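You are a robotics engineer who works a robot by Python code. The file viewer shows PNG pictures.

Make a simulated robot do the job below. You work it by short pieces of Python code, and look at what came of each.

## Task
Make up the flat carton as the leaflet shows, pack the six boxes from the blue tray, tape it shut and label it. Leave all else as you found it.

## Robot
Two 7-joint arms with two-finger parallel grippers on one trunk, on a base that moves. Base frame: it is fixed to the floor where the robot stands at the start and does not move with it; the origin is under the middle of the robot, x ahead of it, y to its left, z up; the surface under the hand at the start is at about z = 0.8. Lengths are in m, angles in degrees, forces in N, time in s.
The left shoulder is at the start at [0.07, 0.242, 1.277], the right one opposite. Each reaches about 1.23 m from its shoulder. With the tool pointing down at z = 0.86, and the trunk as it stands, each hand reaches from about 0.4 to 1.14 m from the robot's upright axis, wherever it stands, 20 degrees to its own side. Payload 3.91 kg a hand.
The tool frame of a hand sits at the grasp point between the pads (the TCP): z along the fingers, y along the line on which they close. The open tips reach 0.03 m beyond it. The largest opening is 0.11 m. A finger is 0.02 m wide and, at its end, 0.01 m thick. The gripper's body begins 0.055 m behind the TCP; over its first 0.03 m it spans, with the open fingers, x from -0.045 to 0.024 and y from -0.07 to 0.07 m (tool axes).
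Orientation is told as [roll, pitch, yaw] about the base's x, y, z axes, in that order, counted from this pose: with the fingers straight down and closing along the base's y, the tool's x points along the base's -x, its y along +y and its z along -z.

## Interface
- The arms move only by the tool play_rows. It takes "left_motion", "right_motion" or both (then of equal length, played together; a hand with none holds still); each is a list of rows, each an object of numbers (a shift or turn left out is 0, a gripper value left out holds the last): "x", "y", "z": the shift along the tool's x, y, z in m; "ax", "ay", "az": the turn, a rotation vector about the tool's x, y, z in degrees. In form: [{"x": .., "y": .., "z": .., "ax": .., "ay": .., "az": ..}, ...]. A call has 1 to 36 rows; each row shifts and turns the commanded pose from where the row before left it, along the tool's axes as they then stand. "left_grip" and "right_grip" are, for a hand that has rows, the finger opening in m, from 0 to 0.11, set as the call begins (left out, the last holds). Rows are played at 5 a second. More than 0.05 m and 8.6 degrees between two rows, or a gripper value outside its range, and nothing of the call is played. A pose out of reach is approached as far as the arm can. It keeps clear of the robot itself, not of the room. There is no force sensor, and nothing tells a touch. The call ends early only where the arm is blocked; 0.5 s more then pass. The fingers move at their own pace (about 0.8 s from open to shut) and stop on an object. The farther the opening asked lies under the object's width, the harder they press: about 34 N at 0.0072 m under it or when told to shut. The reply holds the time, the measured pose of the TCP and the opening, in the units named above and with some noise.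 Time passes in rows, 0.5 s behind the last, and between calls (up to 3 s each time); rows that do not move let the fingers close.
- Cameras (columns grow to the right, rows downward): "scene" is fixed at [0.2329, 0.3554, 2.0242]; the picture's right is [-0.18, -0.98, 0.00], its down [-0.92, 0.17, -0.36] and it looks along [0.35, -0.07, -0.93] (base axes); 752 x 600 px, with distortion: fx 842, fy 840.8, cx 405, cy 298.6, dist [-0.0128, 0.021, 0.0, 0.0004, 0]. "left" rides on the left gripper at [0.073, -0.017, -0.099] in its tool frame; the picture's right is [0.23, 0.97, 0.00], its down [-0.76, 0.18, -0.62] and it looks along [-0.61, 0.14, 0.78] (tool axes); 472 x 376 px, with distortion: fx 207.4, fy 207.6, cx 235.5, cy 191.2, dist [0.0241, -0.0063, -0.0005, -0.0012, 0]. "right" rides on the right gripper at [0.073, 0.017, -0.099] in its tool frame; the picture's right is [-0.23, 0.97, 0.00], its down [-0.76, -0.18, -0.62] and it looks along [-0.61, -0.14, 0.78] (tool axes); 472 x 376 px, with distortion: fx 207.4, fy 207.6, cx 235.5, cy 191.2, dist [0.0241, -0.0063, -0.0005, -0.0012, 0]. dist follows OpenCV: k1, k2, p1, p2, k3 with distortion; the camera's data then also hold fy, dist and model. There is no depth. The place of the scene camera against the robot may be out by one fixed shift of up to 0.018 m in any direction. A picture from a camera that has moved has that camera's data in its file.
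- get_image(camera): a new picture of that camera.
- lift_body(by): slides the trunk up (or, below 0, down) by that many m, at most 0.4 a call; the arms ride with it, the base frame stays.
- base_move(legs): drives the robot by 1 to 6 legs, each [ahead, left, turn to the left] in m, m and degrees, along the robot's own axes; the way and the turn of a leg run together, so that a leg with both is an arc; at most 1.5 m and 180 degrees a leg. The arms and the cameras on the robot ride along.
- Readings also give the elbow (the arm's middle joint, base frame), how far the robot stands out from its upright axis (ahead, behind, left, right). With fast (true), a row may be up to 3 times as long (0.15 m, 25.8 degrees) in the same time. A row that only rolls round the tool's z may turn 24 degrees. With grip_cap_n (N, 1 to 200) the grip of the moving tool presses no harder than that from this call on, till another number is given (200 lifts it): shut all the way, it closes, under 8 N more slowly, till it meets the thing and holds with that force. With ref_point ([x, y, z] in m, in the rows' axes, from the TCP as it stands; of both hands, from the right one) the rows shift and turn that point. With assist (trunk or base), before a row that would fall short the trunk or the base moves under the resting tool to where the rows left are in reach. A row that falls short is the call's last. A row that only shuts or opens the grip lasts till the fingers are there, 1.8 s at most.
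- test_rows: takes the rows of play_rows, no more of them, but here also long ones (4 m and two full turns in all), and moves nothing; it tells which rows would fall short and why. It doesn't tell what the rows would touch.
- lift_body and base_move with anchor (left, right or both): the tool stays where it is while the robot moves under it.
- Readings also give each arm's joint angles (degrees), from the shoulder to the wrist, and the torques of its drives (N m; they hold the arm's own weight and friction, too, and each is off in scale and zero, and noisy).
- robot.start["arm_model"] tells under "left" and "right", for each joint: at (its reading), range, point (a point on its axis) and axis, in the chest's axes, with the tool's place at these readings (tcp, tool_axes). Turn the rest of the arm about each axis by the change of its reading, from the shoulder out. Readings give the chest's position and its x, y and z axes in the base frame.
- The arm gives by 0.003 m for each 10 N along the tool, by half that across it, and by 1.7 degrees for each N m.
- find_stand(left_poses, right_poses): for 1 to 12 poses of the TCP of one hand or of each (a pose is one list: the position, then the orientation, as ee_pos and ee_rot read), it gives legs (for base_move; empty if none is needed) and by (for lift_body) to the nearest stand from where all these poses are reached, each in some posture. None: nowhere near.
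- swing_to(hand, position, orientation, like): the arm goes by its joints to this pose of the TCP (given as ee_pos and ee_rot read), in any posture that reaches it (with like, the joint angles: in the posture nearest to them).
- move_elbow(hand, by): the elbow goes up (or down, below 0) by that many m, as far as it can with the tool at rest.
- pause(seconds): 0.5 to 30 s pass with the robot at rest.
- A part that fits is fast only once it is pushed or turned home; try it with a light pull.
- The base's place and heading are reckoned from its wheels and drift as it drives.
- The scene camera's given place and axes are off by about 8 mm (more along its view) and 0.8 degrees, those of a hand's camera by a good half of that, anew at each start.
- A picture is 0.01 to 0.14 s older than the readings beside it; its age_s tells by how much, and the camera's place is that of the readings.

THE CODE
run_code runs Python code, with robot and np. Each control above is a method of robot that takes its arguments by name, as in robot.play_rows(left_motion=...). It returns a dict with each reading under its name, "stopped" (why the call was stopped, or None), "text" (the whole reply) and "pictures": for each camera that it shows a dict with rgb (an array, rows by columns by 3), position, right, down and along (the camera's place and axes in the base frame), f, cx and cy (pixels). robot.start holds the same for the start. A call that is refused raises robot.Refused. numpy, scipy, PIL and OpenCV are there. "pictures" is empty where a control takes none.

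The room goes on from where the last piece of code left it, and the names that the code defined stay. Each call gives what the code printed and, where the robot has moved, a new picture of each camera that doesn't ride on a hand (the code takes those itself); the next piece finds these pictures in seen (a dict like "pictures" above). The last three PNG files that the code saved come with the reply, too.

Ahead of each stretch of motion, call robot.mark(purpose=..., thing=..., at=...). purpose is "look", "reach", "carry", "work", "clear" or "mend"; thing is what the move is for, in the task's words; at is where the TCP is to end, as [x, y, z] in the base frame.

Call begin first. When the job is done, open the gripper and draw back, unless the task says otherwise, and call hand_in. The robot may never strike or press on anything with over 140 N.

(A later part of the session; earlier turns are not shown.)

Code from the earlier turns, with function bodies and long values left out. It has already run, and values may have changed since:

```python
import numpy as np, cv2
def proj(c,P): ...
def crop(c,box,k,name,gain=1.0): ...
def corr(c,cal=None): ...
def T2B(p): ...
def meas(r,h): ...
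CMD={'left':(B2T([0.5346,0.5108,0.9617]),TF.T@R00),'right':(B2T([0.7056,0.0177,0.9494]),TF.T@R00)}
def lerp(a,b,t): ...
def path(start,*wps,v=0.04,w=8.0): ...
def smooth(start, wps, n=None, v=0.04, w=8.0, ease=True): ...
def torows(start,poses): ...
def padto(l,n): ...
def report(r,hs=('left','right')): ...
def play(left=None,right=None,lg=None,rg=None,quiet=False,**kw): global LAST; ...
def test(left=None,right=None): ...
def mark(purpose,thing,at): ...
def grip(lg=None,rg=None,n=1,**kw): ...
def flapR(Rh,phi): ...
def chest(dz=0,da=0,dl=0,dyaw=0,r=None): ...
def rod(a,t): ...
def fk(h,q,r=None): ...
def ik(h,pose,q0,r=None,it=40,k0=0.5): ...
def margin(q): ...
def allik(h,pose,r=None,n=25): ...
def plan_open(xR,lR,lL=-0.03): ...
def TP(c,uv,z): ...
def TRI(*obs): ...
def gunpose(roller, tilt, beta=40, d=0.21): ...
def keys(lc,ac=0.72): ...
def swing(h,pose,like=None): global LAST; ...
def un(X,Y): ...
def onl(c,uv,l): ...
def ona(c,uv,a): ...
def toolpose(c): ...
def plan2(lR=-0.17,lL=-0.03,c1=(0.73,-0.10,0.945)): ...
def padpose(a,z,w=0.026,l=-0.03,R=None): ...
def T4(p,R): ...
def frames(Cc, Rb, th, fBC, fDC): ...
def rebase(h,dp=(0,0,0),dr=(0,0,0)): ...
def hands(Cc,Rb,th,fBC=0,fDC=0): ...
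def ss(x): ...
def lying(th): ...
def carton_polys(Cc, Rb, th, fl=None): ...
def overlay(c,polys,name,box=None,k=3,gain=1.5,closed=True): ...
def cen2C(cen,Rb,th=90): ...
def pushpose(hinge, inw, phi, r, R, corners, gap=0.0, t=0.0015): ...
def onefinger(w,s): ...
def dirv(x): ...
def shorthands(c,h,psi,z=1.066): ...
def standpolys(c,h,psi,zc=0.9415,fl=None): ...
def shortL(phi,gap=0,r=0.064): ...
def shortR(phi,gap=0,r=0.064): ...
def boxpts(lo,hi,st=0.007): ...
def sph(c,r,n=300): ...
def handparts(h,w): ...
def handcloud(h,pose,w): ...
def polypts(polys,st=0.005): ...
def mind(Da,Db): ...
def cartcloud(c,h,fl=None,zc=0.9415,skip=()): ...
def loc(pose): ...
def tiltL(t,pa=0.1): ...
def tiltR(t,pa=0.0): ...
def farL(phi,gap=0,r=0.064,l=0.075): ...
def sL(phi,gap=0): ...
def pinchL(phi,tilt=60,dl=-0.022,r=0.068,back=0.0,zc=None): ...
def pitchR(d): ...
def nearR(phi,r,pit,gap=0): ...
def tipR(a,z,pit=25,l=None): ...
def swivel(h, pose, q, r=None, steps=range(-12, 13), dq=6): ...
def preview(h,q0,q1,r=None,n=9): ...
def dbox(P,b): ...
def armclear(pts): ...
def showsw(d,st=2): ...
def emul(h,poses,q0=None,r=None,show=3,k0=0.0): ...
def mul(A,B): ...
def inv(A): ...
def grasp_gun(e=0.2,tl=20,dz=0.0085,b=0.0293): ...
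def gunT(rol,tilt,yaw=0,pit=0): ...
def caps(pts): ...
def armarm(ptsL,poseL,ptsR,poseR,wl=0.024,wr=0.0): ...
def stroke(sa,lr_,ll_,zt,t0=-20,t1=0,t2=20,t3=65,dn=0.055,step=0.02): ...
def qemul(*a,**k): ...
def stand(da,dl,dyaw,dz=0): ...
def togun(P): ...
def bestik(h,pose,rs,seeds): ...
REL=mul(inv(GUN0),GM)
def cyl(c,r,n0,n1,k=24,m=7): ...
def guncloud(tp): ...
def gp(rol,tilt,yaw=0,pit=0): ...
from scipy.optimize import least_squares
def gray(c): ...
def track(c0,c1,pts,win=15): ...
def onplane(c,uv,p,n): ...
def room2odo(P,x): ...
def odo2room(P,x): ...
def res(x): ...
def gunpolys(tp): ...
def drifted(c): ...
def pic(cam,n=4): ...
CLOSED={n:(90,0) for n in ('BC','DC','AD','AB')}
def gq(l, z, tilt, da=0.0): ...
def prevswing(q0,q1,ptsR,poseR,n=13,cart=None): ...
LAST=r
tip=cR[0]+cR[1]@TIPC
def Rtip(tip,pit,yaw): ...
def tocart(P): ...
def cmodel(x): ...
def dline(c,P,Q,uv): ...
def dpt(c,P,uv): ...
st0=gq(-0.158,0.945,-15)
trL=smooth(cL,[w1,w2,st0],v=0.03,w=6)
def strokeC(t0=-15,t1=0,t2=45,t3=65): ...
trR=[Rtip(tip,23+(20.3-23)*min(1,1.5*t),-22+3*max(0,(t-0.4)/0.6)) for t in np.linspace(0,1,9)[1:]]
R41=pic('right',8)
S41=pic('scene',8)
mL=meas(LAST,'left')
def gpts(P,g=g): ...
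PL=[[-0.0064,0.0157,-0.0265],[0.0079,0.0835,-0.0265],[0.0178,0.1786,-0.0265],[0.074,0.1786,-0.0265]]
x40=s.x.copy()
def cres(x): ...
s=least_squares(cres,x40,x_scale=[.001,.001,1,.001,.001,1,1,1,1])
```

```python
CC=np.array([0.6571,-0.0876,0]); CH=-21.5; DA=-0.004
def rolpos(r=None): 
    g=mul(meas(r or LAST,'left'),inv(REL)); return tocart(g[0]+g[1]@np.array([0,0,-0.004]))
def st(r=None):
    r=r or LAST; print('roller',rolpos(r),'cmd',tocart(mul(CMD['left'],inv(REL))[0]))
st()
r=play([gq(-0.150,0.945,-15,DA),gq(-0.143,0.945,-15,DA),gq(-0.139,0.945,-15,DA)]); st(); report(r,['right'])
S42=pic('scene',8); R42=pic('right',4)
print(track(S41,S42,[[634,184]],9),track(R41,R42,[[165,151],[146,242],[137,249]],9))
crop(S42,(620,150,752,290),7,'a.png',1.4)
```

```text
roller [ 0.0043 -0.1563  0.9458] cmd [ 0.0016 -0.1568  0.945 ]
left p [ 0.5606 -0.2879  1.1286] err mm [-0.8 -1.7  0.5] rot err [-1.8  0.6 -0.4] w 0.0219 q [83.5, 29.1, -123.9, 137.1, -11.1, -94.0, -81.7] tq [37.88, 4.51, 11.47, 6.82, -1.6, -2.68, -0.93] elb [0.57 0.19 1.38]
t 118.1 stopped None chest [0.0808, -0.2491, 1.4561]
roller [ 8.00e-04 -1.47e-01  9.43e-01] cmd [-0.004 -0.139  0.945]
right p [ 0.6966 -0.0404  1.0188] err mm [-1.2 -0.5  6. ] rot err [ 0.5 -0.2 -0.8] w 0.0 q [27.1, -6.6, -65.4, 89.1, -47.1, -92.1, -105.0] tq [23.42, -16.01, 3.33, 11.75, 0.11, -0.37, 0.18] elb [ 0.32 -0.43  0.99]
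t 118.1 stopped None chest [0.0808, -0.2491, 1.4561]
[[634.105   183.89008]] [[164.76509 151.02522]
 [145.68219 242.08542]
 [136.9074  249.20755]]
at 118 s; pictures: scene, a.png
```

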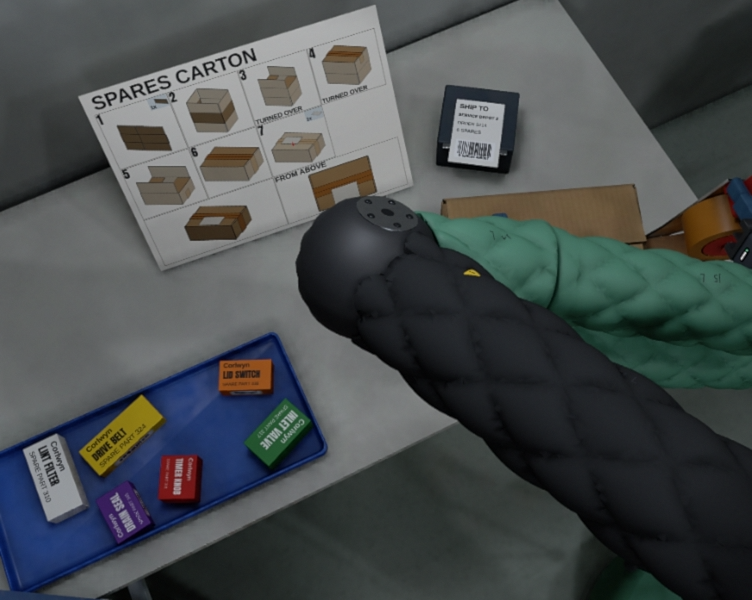

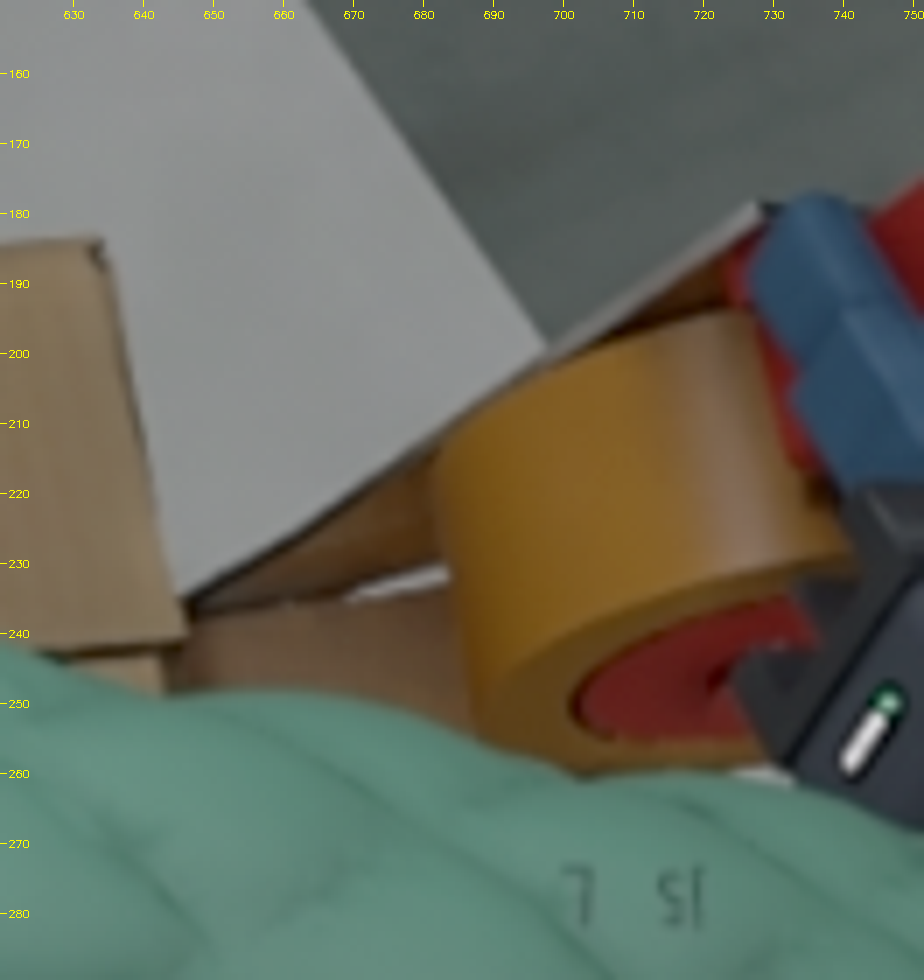

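```python
W=[(-0.140,0.952,-15),(-0.140,0.964,-15),(-0.140,0.977,-14),(-0.140,0.989,-12),(-0.139,0.999,-10),(-0.135,1.006,-8),(-0.128,1.009,-6),(-0.119,1.008,-4),(-0.110,1.007,-2)]
tr=[gq(l,z,t,DA) for l,z,t in W]
_=test(tr)
r=play(tr); st(); report(r,['right'])
S43=pic('scene',8); R43=pic('right',8); L43=pic('left',4)
print(track(S41,S43,[[634,184]],9),track(R41,R43,[[165,151],[146,242],[137,249]],9))
crop(S43,(560,130,752,290),7,'a.png',1.4); crop(R43,(0,0,472,376),3,'b.png',1.3)
```

```text
every row is in reach
left p [ 0.5885 -0.2199  1.2043] err mm [ 0.7 -1.   0.7] rot err [-1.1  0.3 -0. ] w 0.022 q [89.3, 43.6, -119.5, 142.8, -7.6, -80.2, -76.4] tq [33.91, 4.56, 11.72, 5.79, -1.51, -1.29, -0.74] elb [0.51 0.3  1.43]
t 120.4 stopped None chest [0.0802, -0.2469, 1.4574]
roller [ 0.0014 -0.1144  1.007 ] cmd [-0.004 -0.11   1.007]
right p [ 0.6953 -0.0401  1.017 ] err mm [-2.5 -0.2  4.2] rot err [ 0.2 -0.4 -0.6] w 0.0 q [27.1, -6.3, -65.6, 89.0, -47.2, -91.7, -104.9] tq [25.61, -17.92, 3.74, 14.1, -0.26, 0.2, 0.26] elb [ 0.31 -0.43  0.99]
t 120.4 stopped None chest [0.0802, -0.2469, 1.4574]
[[615.40436 184.54567]] [[164.89432 150.99727]
 [176.61082 220.30844]
 [150.375   239.3454 ]]
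at 120 s; pictures: scene, a.png, b.png
```

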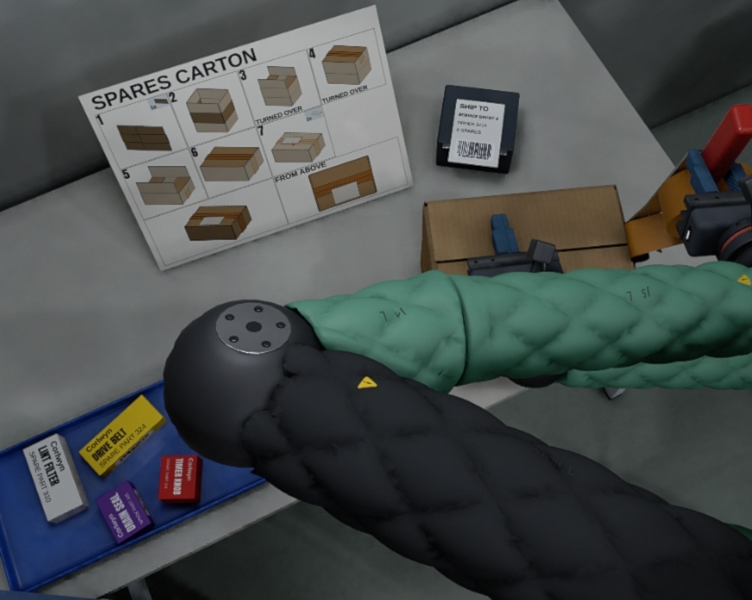

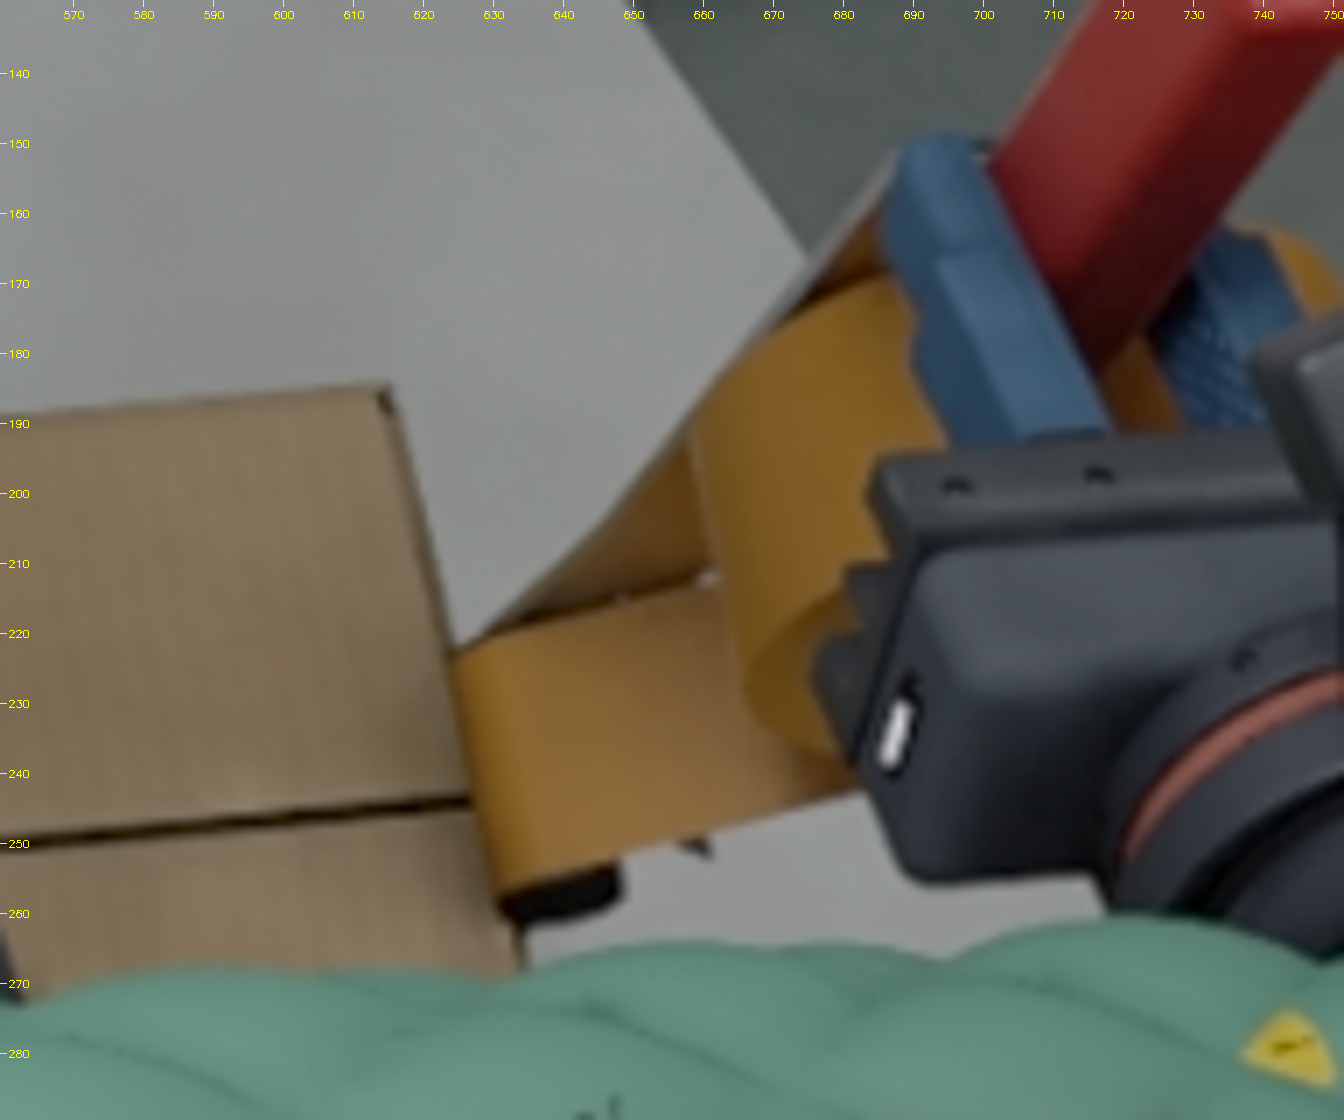

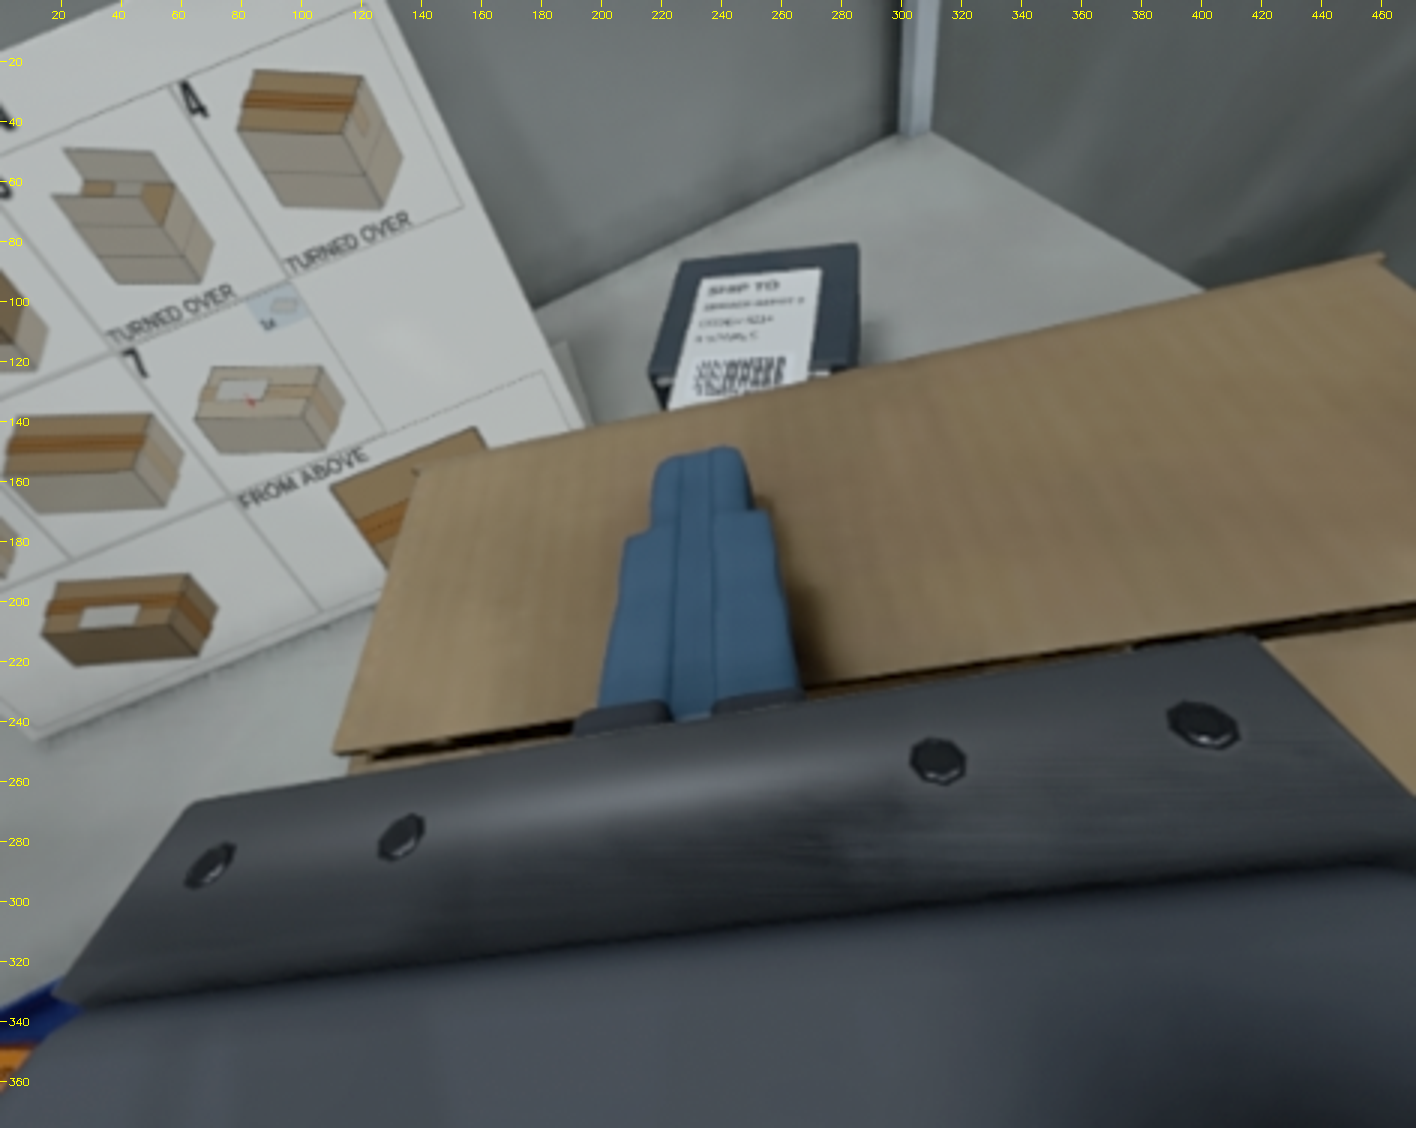

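```python
crop(S43,(410,175,560,290),8,'c.png',1.4)
def cres(x):
    m=cmodel(x); r=[]
    r+=list(dpt(S43,m['fw'][1],(615.6,184.0))); r+=list(dpt(S43,m['fw'][0],(423.5,202.3))); r+=[dline(S43,*m['fw'],u) for u in ((560,188.8),)]
    r+=[dline(S43,*m['rw'],(617.6,190)),dline(S43,*m['rw'],(634.6,266)),dline(S43,m['nf'][1],m['nf'][2],(632.8,266)),dline(S43,m['ff'][1],m['ff'][2],(622.5,220))]
    r+=[dline(S43,m['ff'][2],m['ff'][3],u) for u in ((562,248.5),(625,243))]+[dline(S43,m['nf'][2],m['nf'][3],u) for u in ((562,251),(625,245.3))]
    w=0.5
    r+=list(w*dpt(R43,m['fw'][0],(137.5,155.5))); r+=list(w*dpt(R43,m['fw'][1],(461,84)))
    r+=list(w*dpt(R43,m['ff'][3],(110.5,250))); r+=[w*dline(R43,m['ff'][2],m['ff'][3],u) for u in ((290,225),(470,200))]
    r+=list(w*dpt(R43,m['nf'][3],(116,255.5))); r+=[w*dline(R43,m['nf'][2],m['nf'][3],u) for u in ((470,206.3),)]
    r+=[(x[4]-0.994)/0.003,x[7]/2,x[8]/1,(x[3]+0.002)/0.003]
    return np.array(r)
s=least_squares(cres,s.x,x_scale=[.001,.001,1,.001,.001,1,1,1,1]); print(s.x.round(4)); print(cres(s.x).round(1))
m=cmodel(s.x)
overlay(S43,gunpolys(meas(LAST,'left'))+[m['ff'],m['nf']],'a.png',(590,170,700,280),10)
```

```text
[ 6.64600e-01 -6.57000e-02 -2.12599e+01  1.90000e-03  9.92300e-01
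  2.17590e+00  3.85990e+00  1.03070e+00 -1.34560e+00]
[-0.1 -1.   0.7 -2.   0.8  0.8  0.7  0.2 -0.6 -1.1 -1.3 -0.5 -0.5  0.9
  0.7 -0.7  0.8 -0.1  0.5  0.6  1.1 -0.9  0.5  2.1 -0.6  0.5 -1.3  1.3]
at 120 s; pictures: c.png, a.png
```

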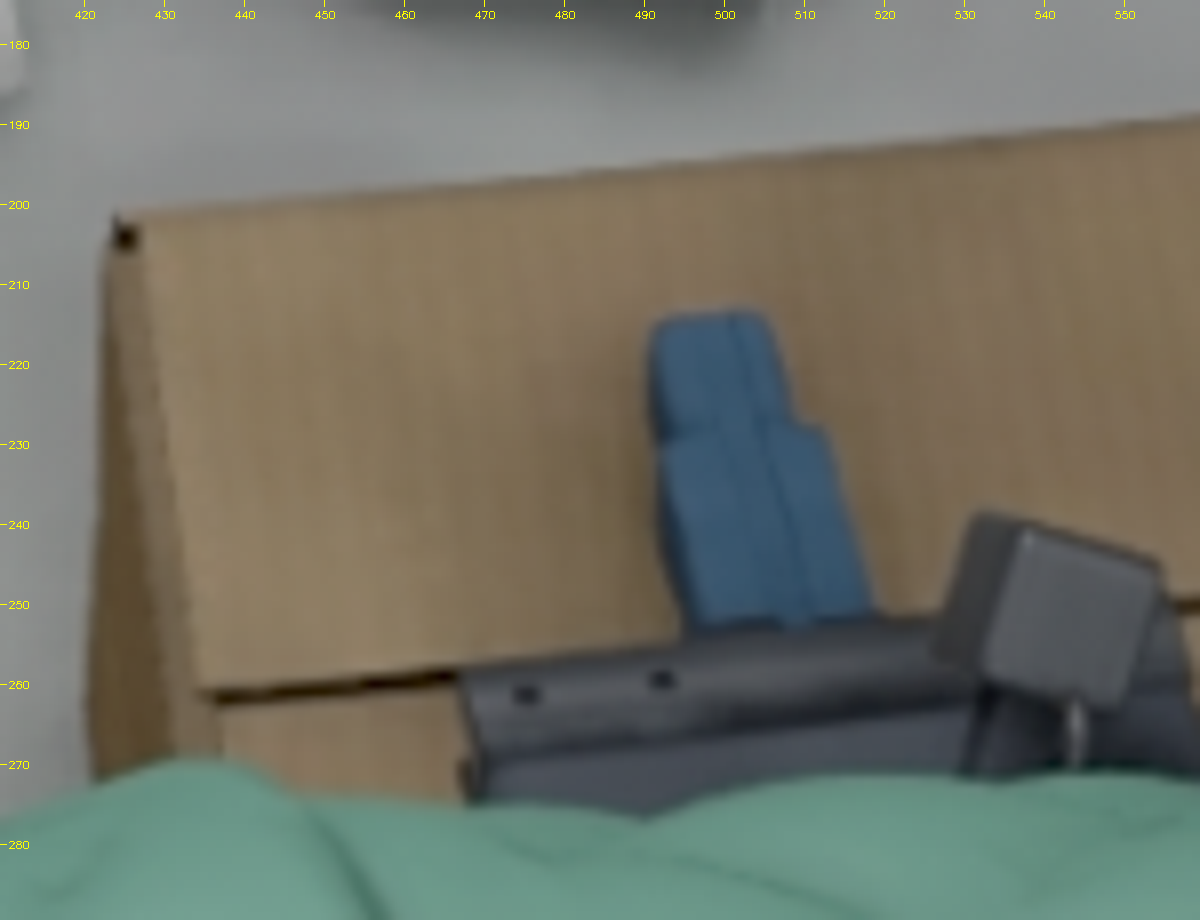

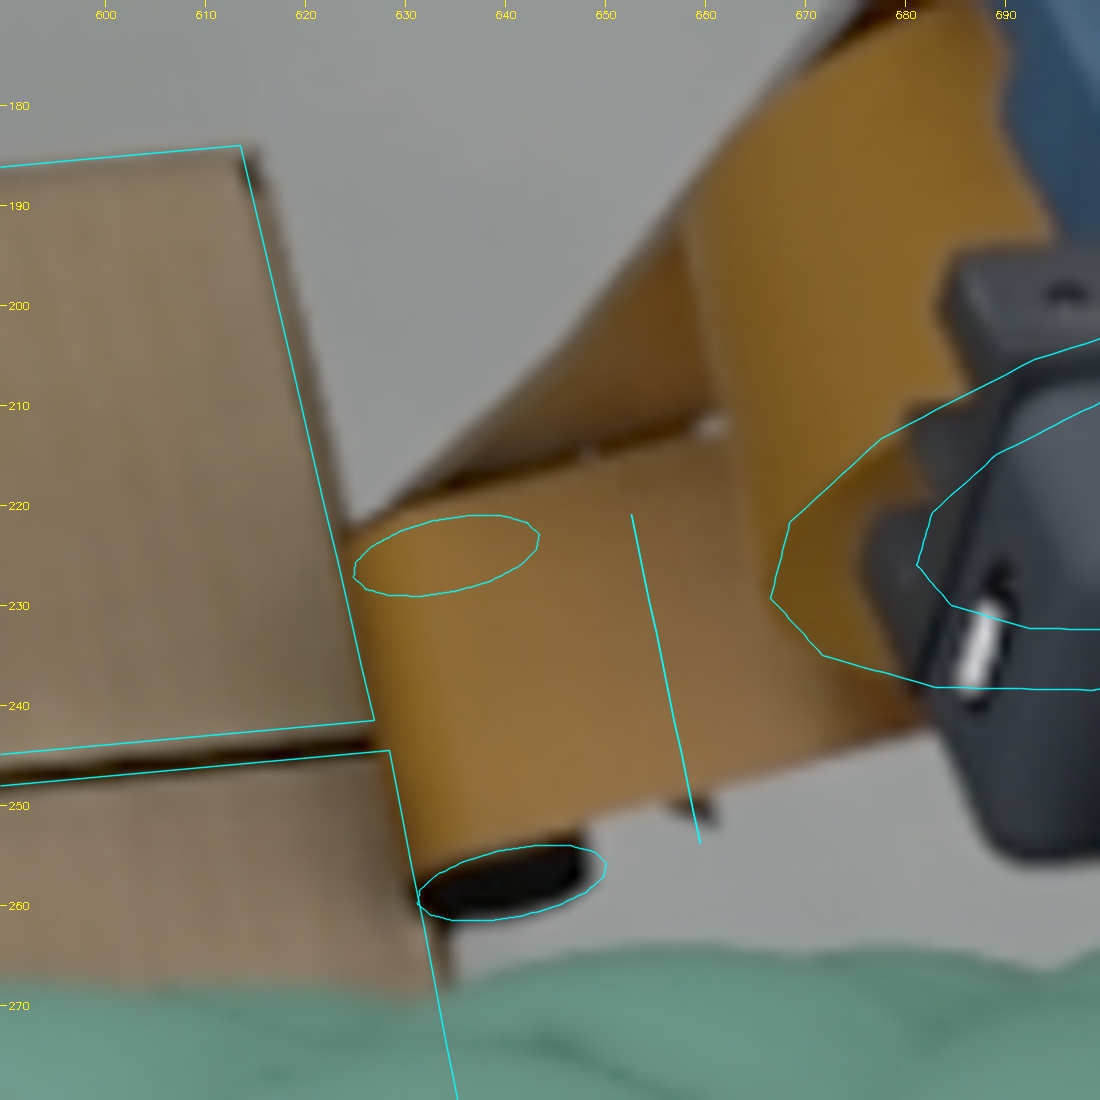

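```python
CC=np.array([0.6646,-0.0662,0]); CH=-21.3; DA=-0.004; st()
tip2=tip+np.array([0,0,-0.0045])
trR=[Rtip(tip+(tip2-tip)*t,20.3+0.9*t,-19) for t in (0.5,1,1)]
W=[(-0.136,1.008,-2),(-0.136,1.011,-1),(-0.134,1.014,0),(-0.127,1.015,1),(-0.119,1.011,2),(-0.113,1.007,3),(-0.108,1.006,4)]
tr=[gq(l,z,t,DA) for l,z,t in W]
r=play(tr,trR); st()
S44=pic('scene',8); R44=pic('right',8)
print(track(S43,S44,[[615,185],[425,203]],9))
crop(S44,(540,130,732,290),7,'a.png',1.4); crop(R44,(0,0,472,376),3,'b.png',1.3)
```

```text
roller [ 0.0018 -0.1371  1.007 ] cmd [-0.0036 -0.1326  1.007 ]
left p [ 0.6021 -0.1747  1.2086] err mm [-2.   1.9  3.1] rot err [ 0.   0.1 -0.2] w 0.0218 q [90.7, 51.7, -120.3, 142.8, -9.3, -70.7, -73.3] tq [29.5, 1.4, 10.88, 5.54, -1.19, -0.77, -0.03] elb [0.46 0.36 1.44]
right p [ 0.6964 -0.0401  1.0133] err mm [-1.7 -0.1  4.6] rot err [ 0.3 -0.3 -0.3] w 0.0 q [27.0, -6.3, -65.2, 89.0, -46.3, -91.5, -105.0] tq [23.97, -18.79, 3.99, 14.15, 0.08, 0.0, 0.27] elb [ 0.31 -0.43  0.99]
t 122.2 stopped None chest [0.0797, -0.2471, 1.4569]
roller [-0.0027 -0.1071  1.0091] cmd [-0.004 -0.108  1.006]
[[776.2522   -46.962463]
 [424.9494   203.20714 ]]
at 122 s; pictures: scene, a.png, b.png
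```

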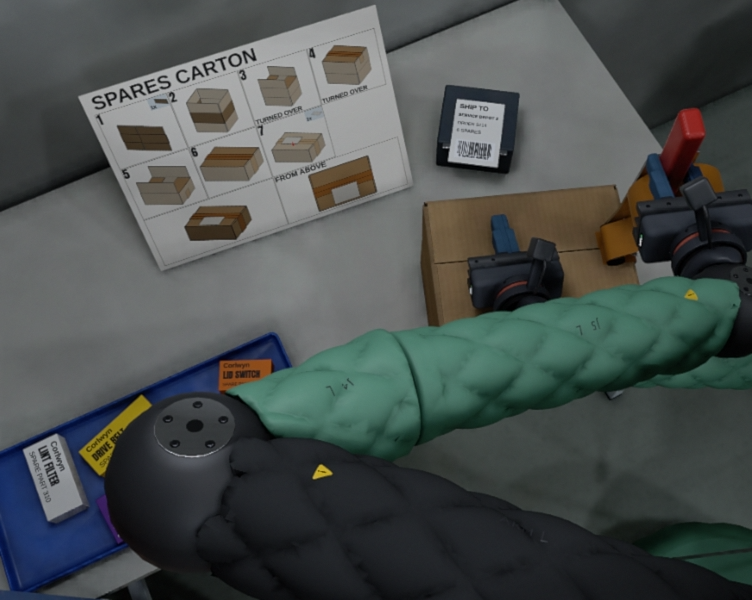

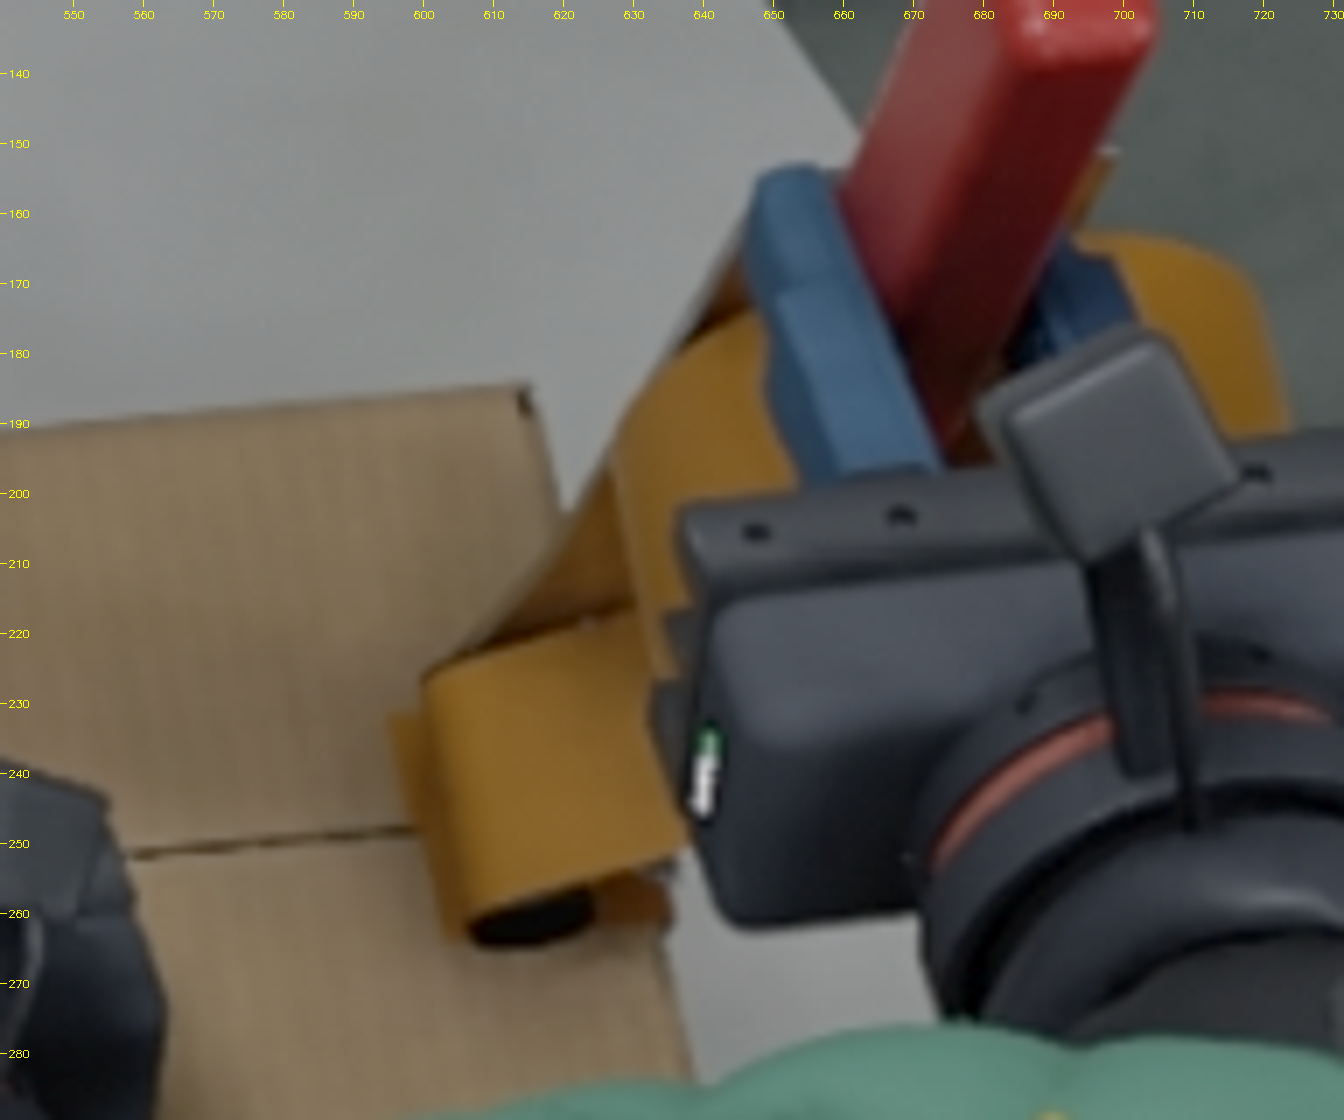

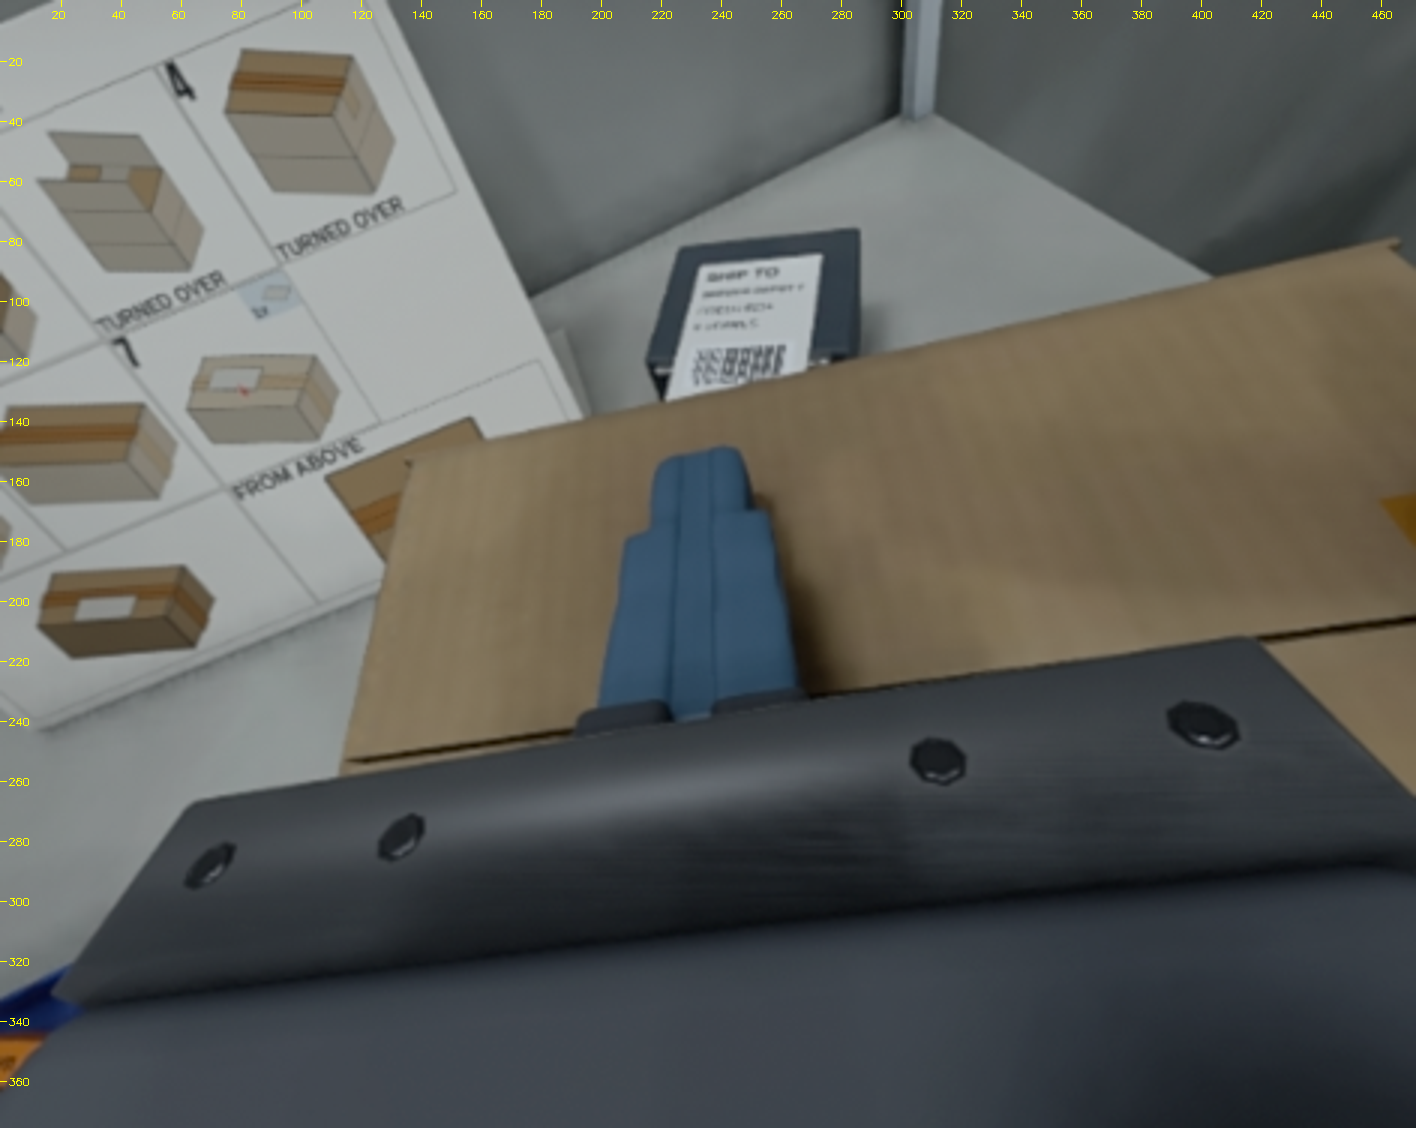

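```python
def cpt(a,l,z): return loc((np.array([a,l,z]),np.eye(3)))[0]
print(tocart(tip2))
cR=CMD['right']; lR=float(tocart(tip2)[1])
hov=Rtip(cpt(-0.055,lR-0.01,0.999),25,CH)
trR=smooth(cR,[Rtip(cpt(0.035,lR,1.002),22.5,-19.5),Rtip(cpt(-0.04,lR-0.008,1.003),24.5,CH),hov],v=0.03)
r=play(right=trR)
r=play(right=[Rtip(cpt(-0.055,lR-0.01,z),25,CH) for z in (0.992,0.9875)]); report(r,['left']); st()
S45=pic('scene',8); R45=pic('right',8)
print(track(S43,S45,[[425,203]],9))
crop(R45,(0,0,472,376),3,'b.png',1.3)
```

```text
[0.0462 0.0376 0.989 ]
right p [ 0.5997 -0.011   1.0238] err mm [-2.1  1.1  3.5] rot err [ 0.1 -0.4 -0.1] w 0.0 q [24.2, -7.8, -71.1, 94.9, -46.7, -102.7, -104.8] tq [24.41, -23.2, 3.97, 16.61, -0.83, 0.29, 0.34] elb [ 0.29 -0.42  0.98]
t 123.6 stopped None chest [0.08, -0.2453, 1.4563]
right p [ 0.5993 -0.012   1.0162] err mm [-2.4  0.1  7.4] rot err [ 0.  -0.8 -0.2] w 0.0 q [24.0, -7.6, -71.3, 94.1, -47.0, -102.0, -103.9] tq [20.57, -19.77, 3.55, 13.6, 0.25, 0.24, 0.37] elb [ 0.28 -0.42  0.98]
t 124.5 stopped None chest [0.0786, -0.2483, 1.4567]
left p [ 0.6032 -0.1741  1.2086] err mm [-0.9  2.5  3.1] rot err [ 0.2 -0.1 -0. ] w 0.0218 q [90.7, 51.7, -120.3, 142.8, -9.4, -70.7, -73.5] tq [28.83, -0.1, 11.16, 6.12, -0.95, -0.57, 0.05] elb [0.46 0.36 1.44]
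t 124.5 stopped None chest [0.0786, -0.2483, 1.4567]
roller [-0.0018 -0.1053  1.0092] cmd [-0.004 -0.108  1.006]
[[424.89328 203.06107]]
at 124 s; pictures: scene, b.png
```

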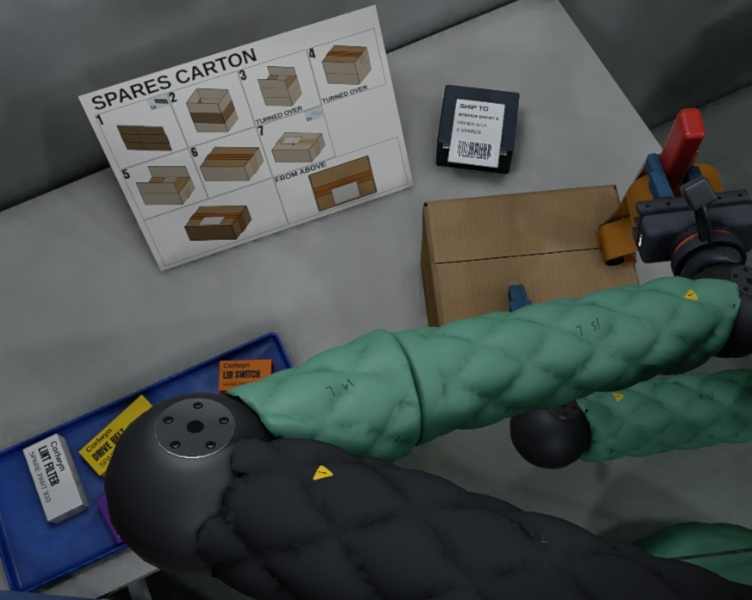

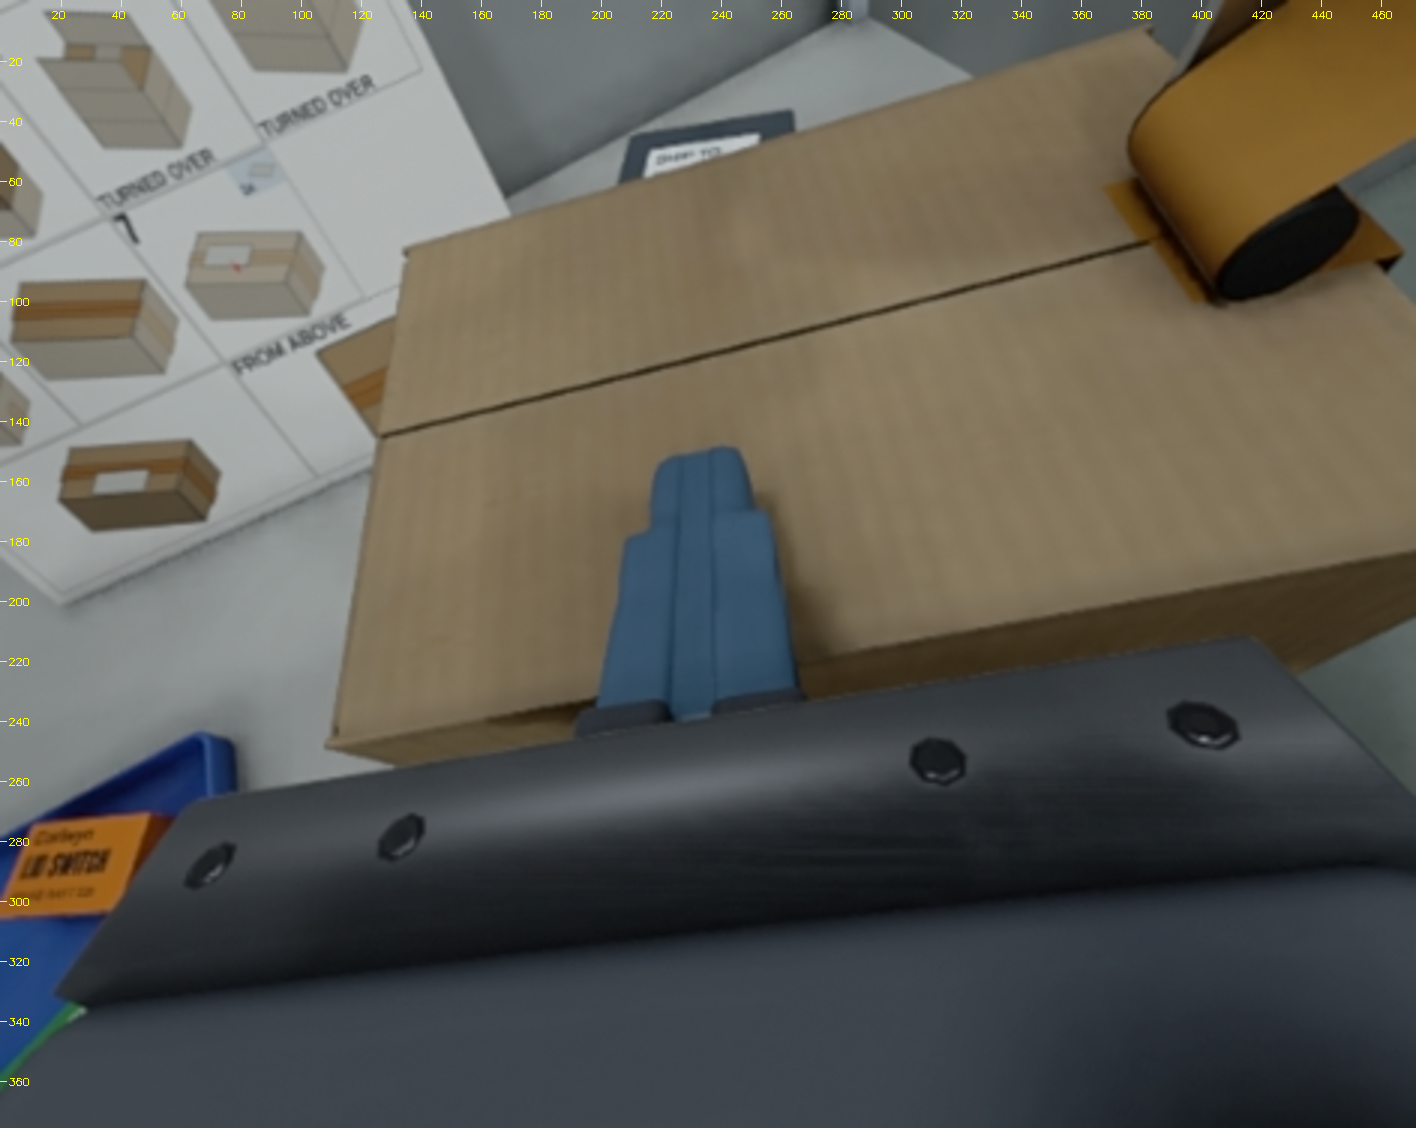

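```python
ls=np.r_[-0.100,np.linspace(-0.083,0.098,10),0.108]
ts=np.interp(ls,[-0.108,-0.06,0.108],[4,8,45])
tr=[gq(l,1.005,t,DA-0.001) for l,t in zip(ls,ts)]
o=emul('left',tr,show=3)
qR=np.array(LAST['right_joint angles'],float); pR,RR,ptsR,_=fk('right',qR)
D=np.array([np.r_[armarm(x[2],p,ptsR,(pR,RR)),mind(guncloud(p),handcloud('right',(pR,RR),0))[0][0]/1000] for p,x in zip(tr,o)]); print(D.min(0))
t_=test(tr)
assert D.min()>0.015 and 'every row' in t_['text']
r=play(tr); st(); report(r,['right'])
S46=pic('scene',8); R46=pic('right',8)
crop(R46,(0,0,472,376),3,'b.png',1.3)
```

```text
0 [  91.   54. -121.  141.  -10.  -67.  -72.] err 0.000 m 3 elb [0.45 0.37 1.44] (np.float64(0.185), 'upright')
3 [  92.   65. -121.  138.  -12.  -51.  -68.] err 0.000 m 6 elb [0.36 0.44 1.45] (np.float64(0.13), 'beam_hi')
6 [  90.   77. -118.  131.  -18.  -29.  -54.] err 0.000 m 13 elb [0.26 0.48 1.44] (np.float64(0.086), 'beam_hi')
9 [  76.   83. -103.  120.  -47.  -12.  -16.] err 0.000 m 24 elb [0.2  0.5  1.42] (np.float64(0.065), 'beam_hi')
11 [ 62.  83. -89. 114. -96.  -9.  38.] err 0.000 m 30 elb [0.19 0.5  1.41] (np.float64(0.058), 'beam_hi')
left min clearance (np.float64(0.058), 'beam_hi') at 11 min margin 3 max err 0.000
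[0.072 0.072 0.061 0.036 0.024]
every row is in reach
left p [0.7312 0.1536 1.1655] err mm [ 0.6  2.8 -1.1] rot err [-1.5  0.7 -0.2] w 0.0218 q [59.4, 84.1, -85.7, 115.6, -94.9, -8.4, 38.6] tq [17.24, 20.15, 13.62, 2.29, -0.96, -0.74, -0.97] elb [0.19 0.5  1.42]
t 127.6 stopped None chest [0.0765, -0.2456, 1.4579]
roller [-0.0022  0.1061  1.0073] cmd [-0.005  0.108  1.005]
right p [ 0.5997 -0.012   1.0161] err mm [-2.1  0.1  7.3] rot err [ 0.  -0.8 -0.3] w 0.0 q [24.0, -7.4, -71.2, 94.0, -46.8, -101.8, -103.7] tq [20.57, -20.03, 3.22, 14.14, 0.26, 0.11, 0.41] elb [ 0.29 -0.42  0.98]
t 127.6 stopped None chest [0.0765, -0.2456, 1.4579]
at 128 s; pictures: scene, b.png
```

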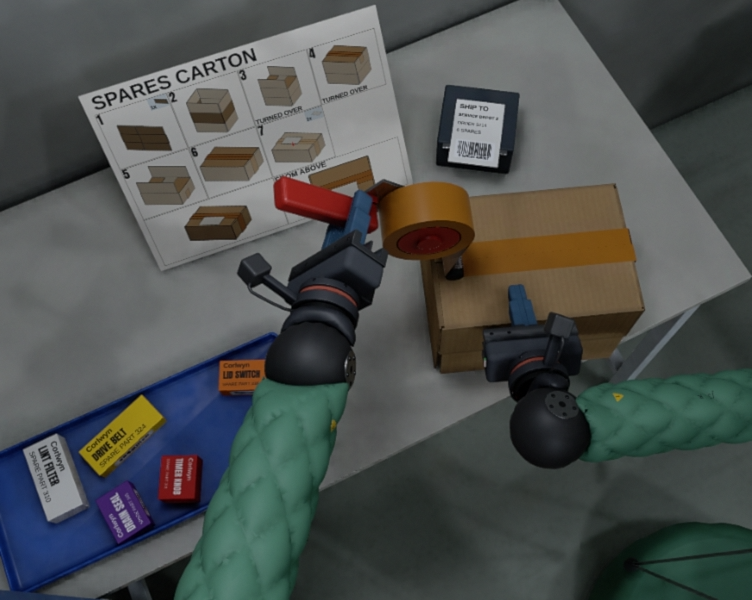

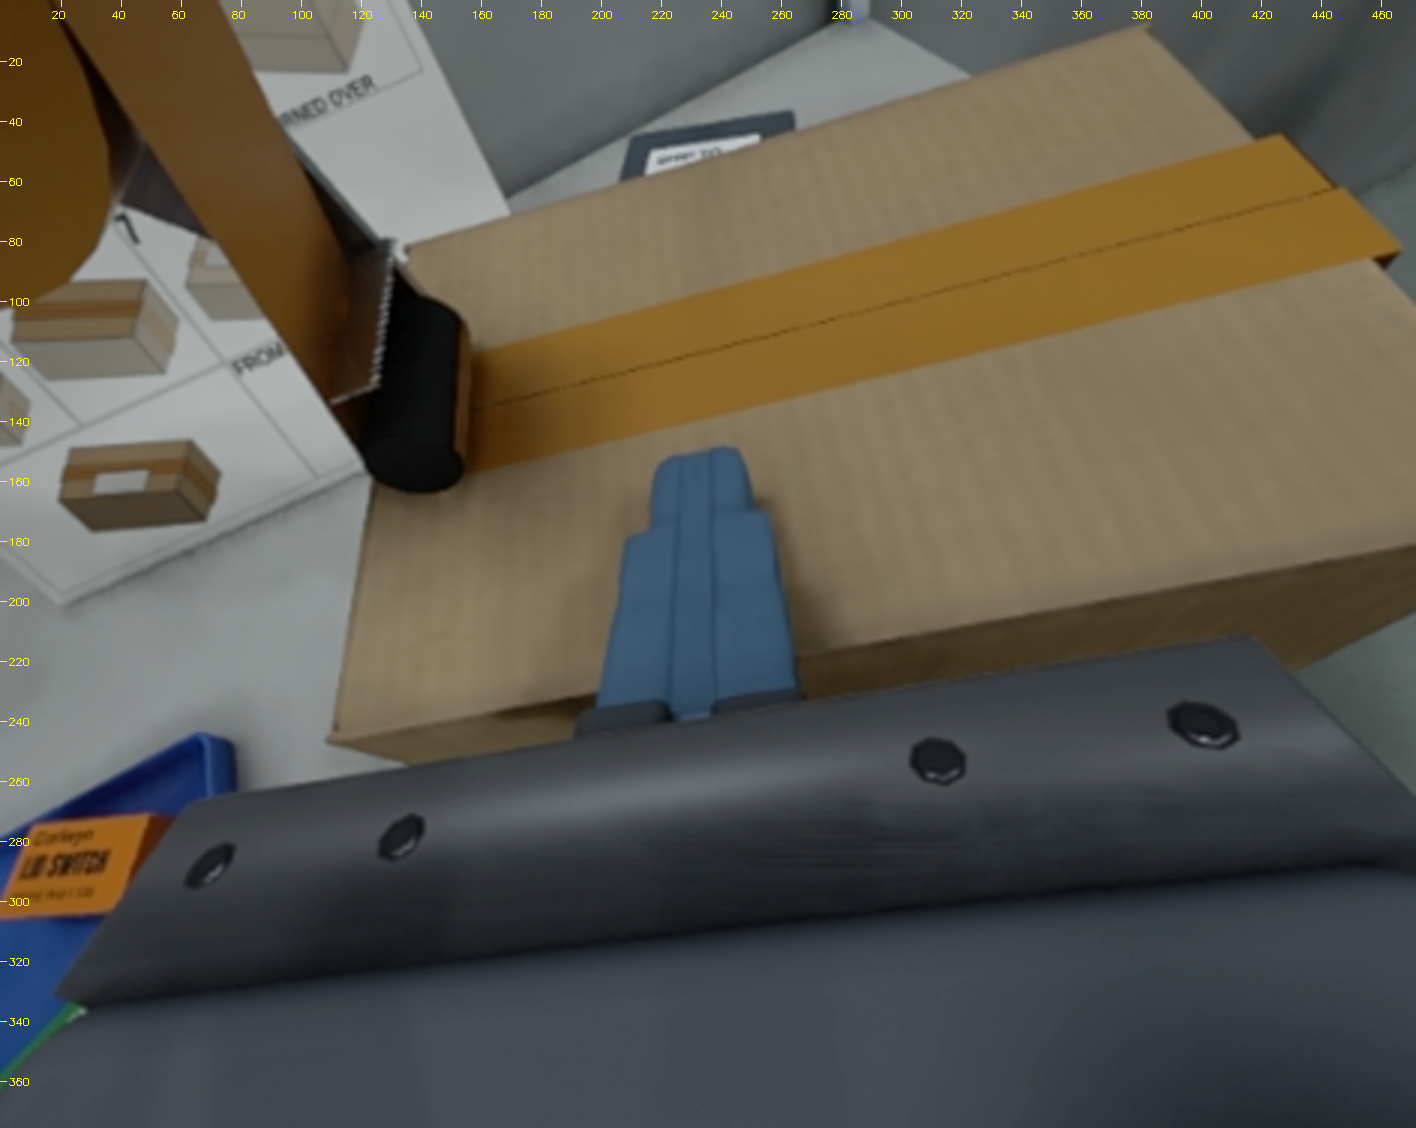

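```python
overlay(R46,gunpolys(meas(LAST,'left'))+standpolys(CC,CH,CH+90,0.9425,CLOSED)[:2],'a.png',(70,50,210,190),8)
W=[(0.117,1.005,48),(0.127,1.0045,52),(0.135,1.0005,57),(0.140,0.993,62),(0.141,0.982,66),(0.141,0.968,69),(0.141,0.954,70),(0.141,0.943,70)]
tr=[gq(l,z,t,DA-0.001) for l,z,t in W]
o=emul('left',tr,show=2); t_=test(tr)
print(max(np.linalg.norm(b[0]-a[0]) for a,b in zip(tr[:-1],tr[1:])), [np.round(x[2][5],2) for x in o[-1:]])
```

```text
0 [  61.   83.  -88.  112. -112.  -10.   57.] err 0.000 m 32 elb [0.19 0.5  1.41] (np.float64(0.054), 'beam_hi')
2 [  65.   82.  -95.  105. -130.  -19.   84.] err 0.000 m 34 elb [0.2  0.5  1.41] (np.float64(0.056), 'beam_hi')
4 [  64.   79.  -99.   98. -132.  -28.   93.] err 0.000 m 32 elb [0.22 0.49 1.39] (np.float64(0.059), 'beam_hi')
6 [  62.   77. -100.   94. -130.  -33.   95.] err 0.000 m 34 elb [0.24 0.49 1.37] (np.float64(0.065), 'beam_hi')
7 [  61.   76. -100.   93. -130.  -34.   94.] err 0.000 m 34 elb [0.25 0.48 1.37] (np.float64(0.067), 'beam_hi')
left min clearance (np.float64(0.054), 'beam_hi') at 0 min margin 32 max err 0.000
every row is in reach
0.026450025898539915 [array([0.62, 0.36, 1.06])]
at 128 s; pictures: scene, a.png
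```

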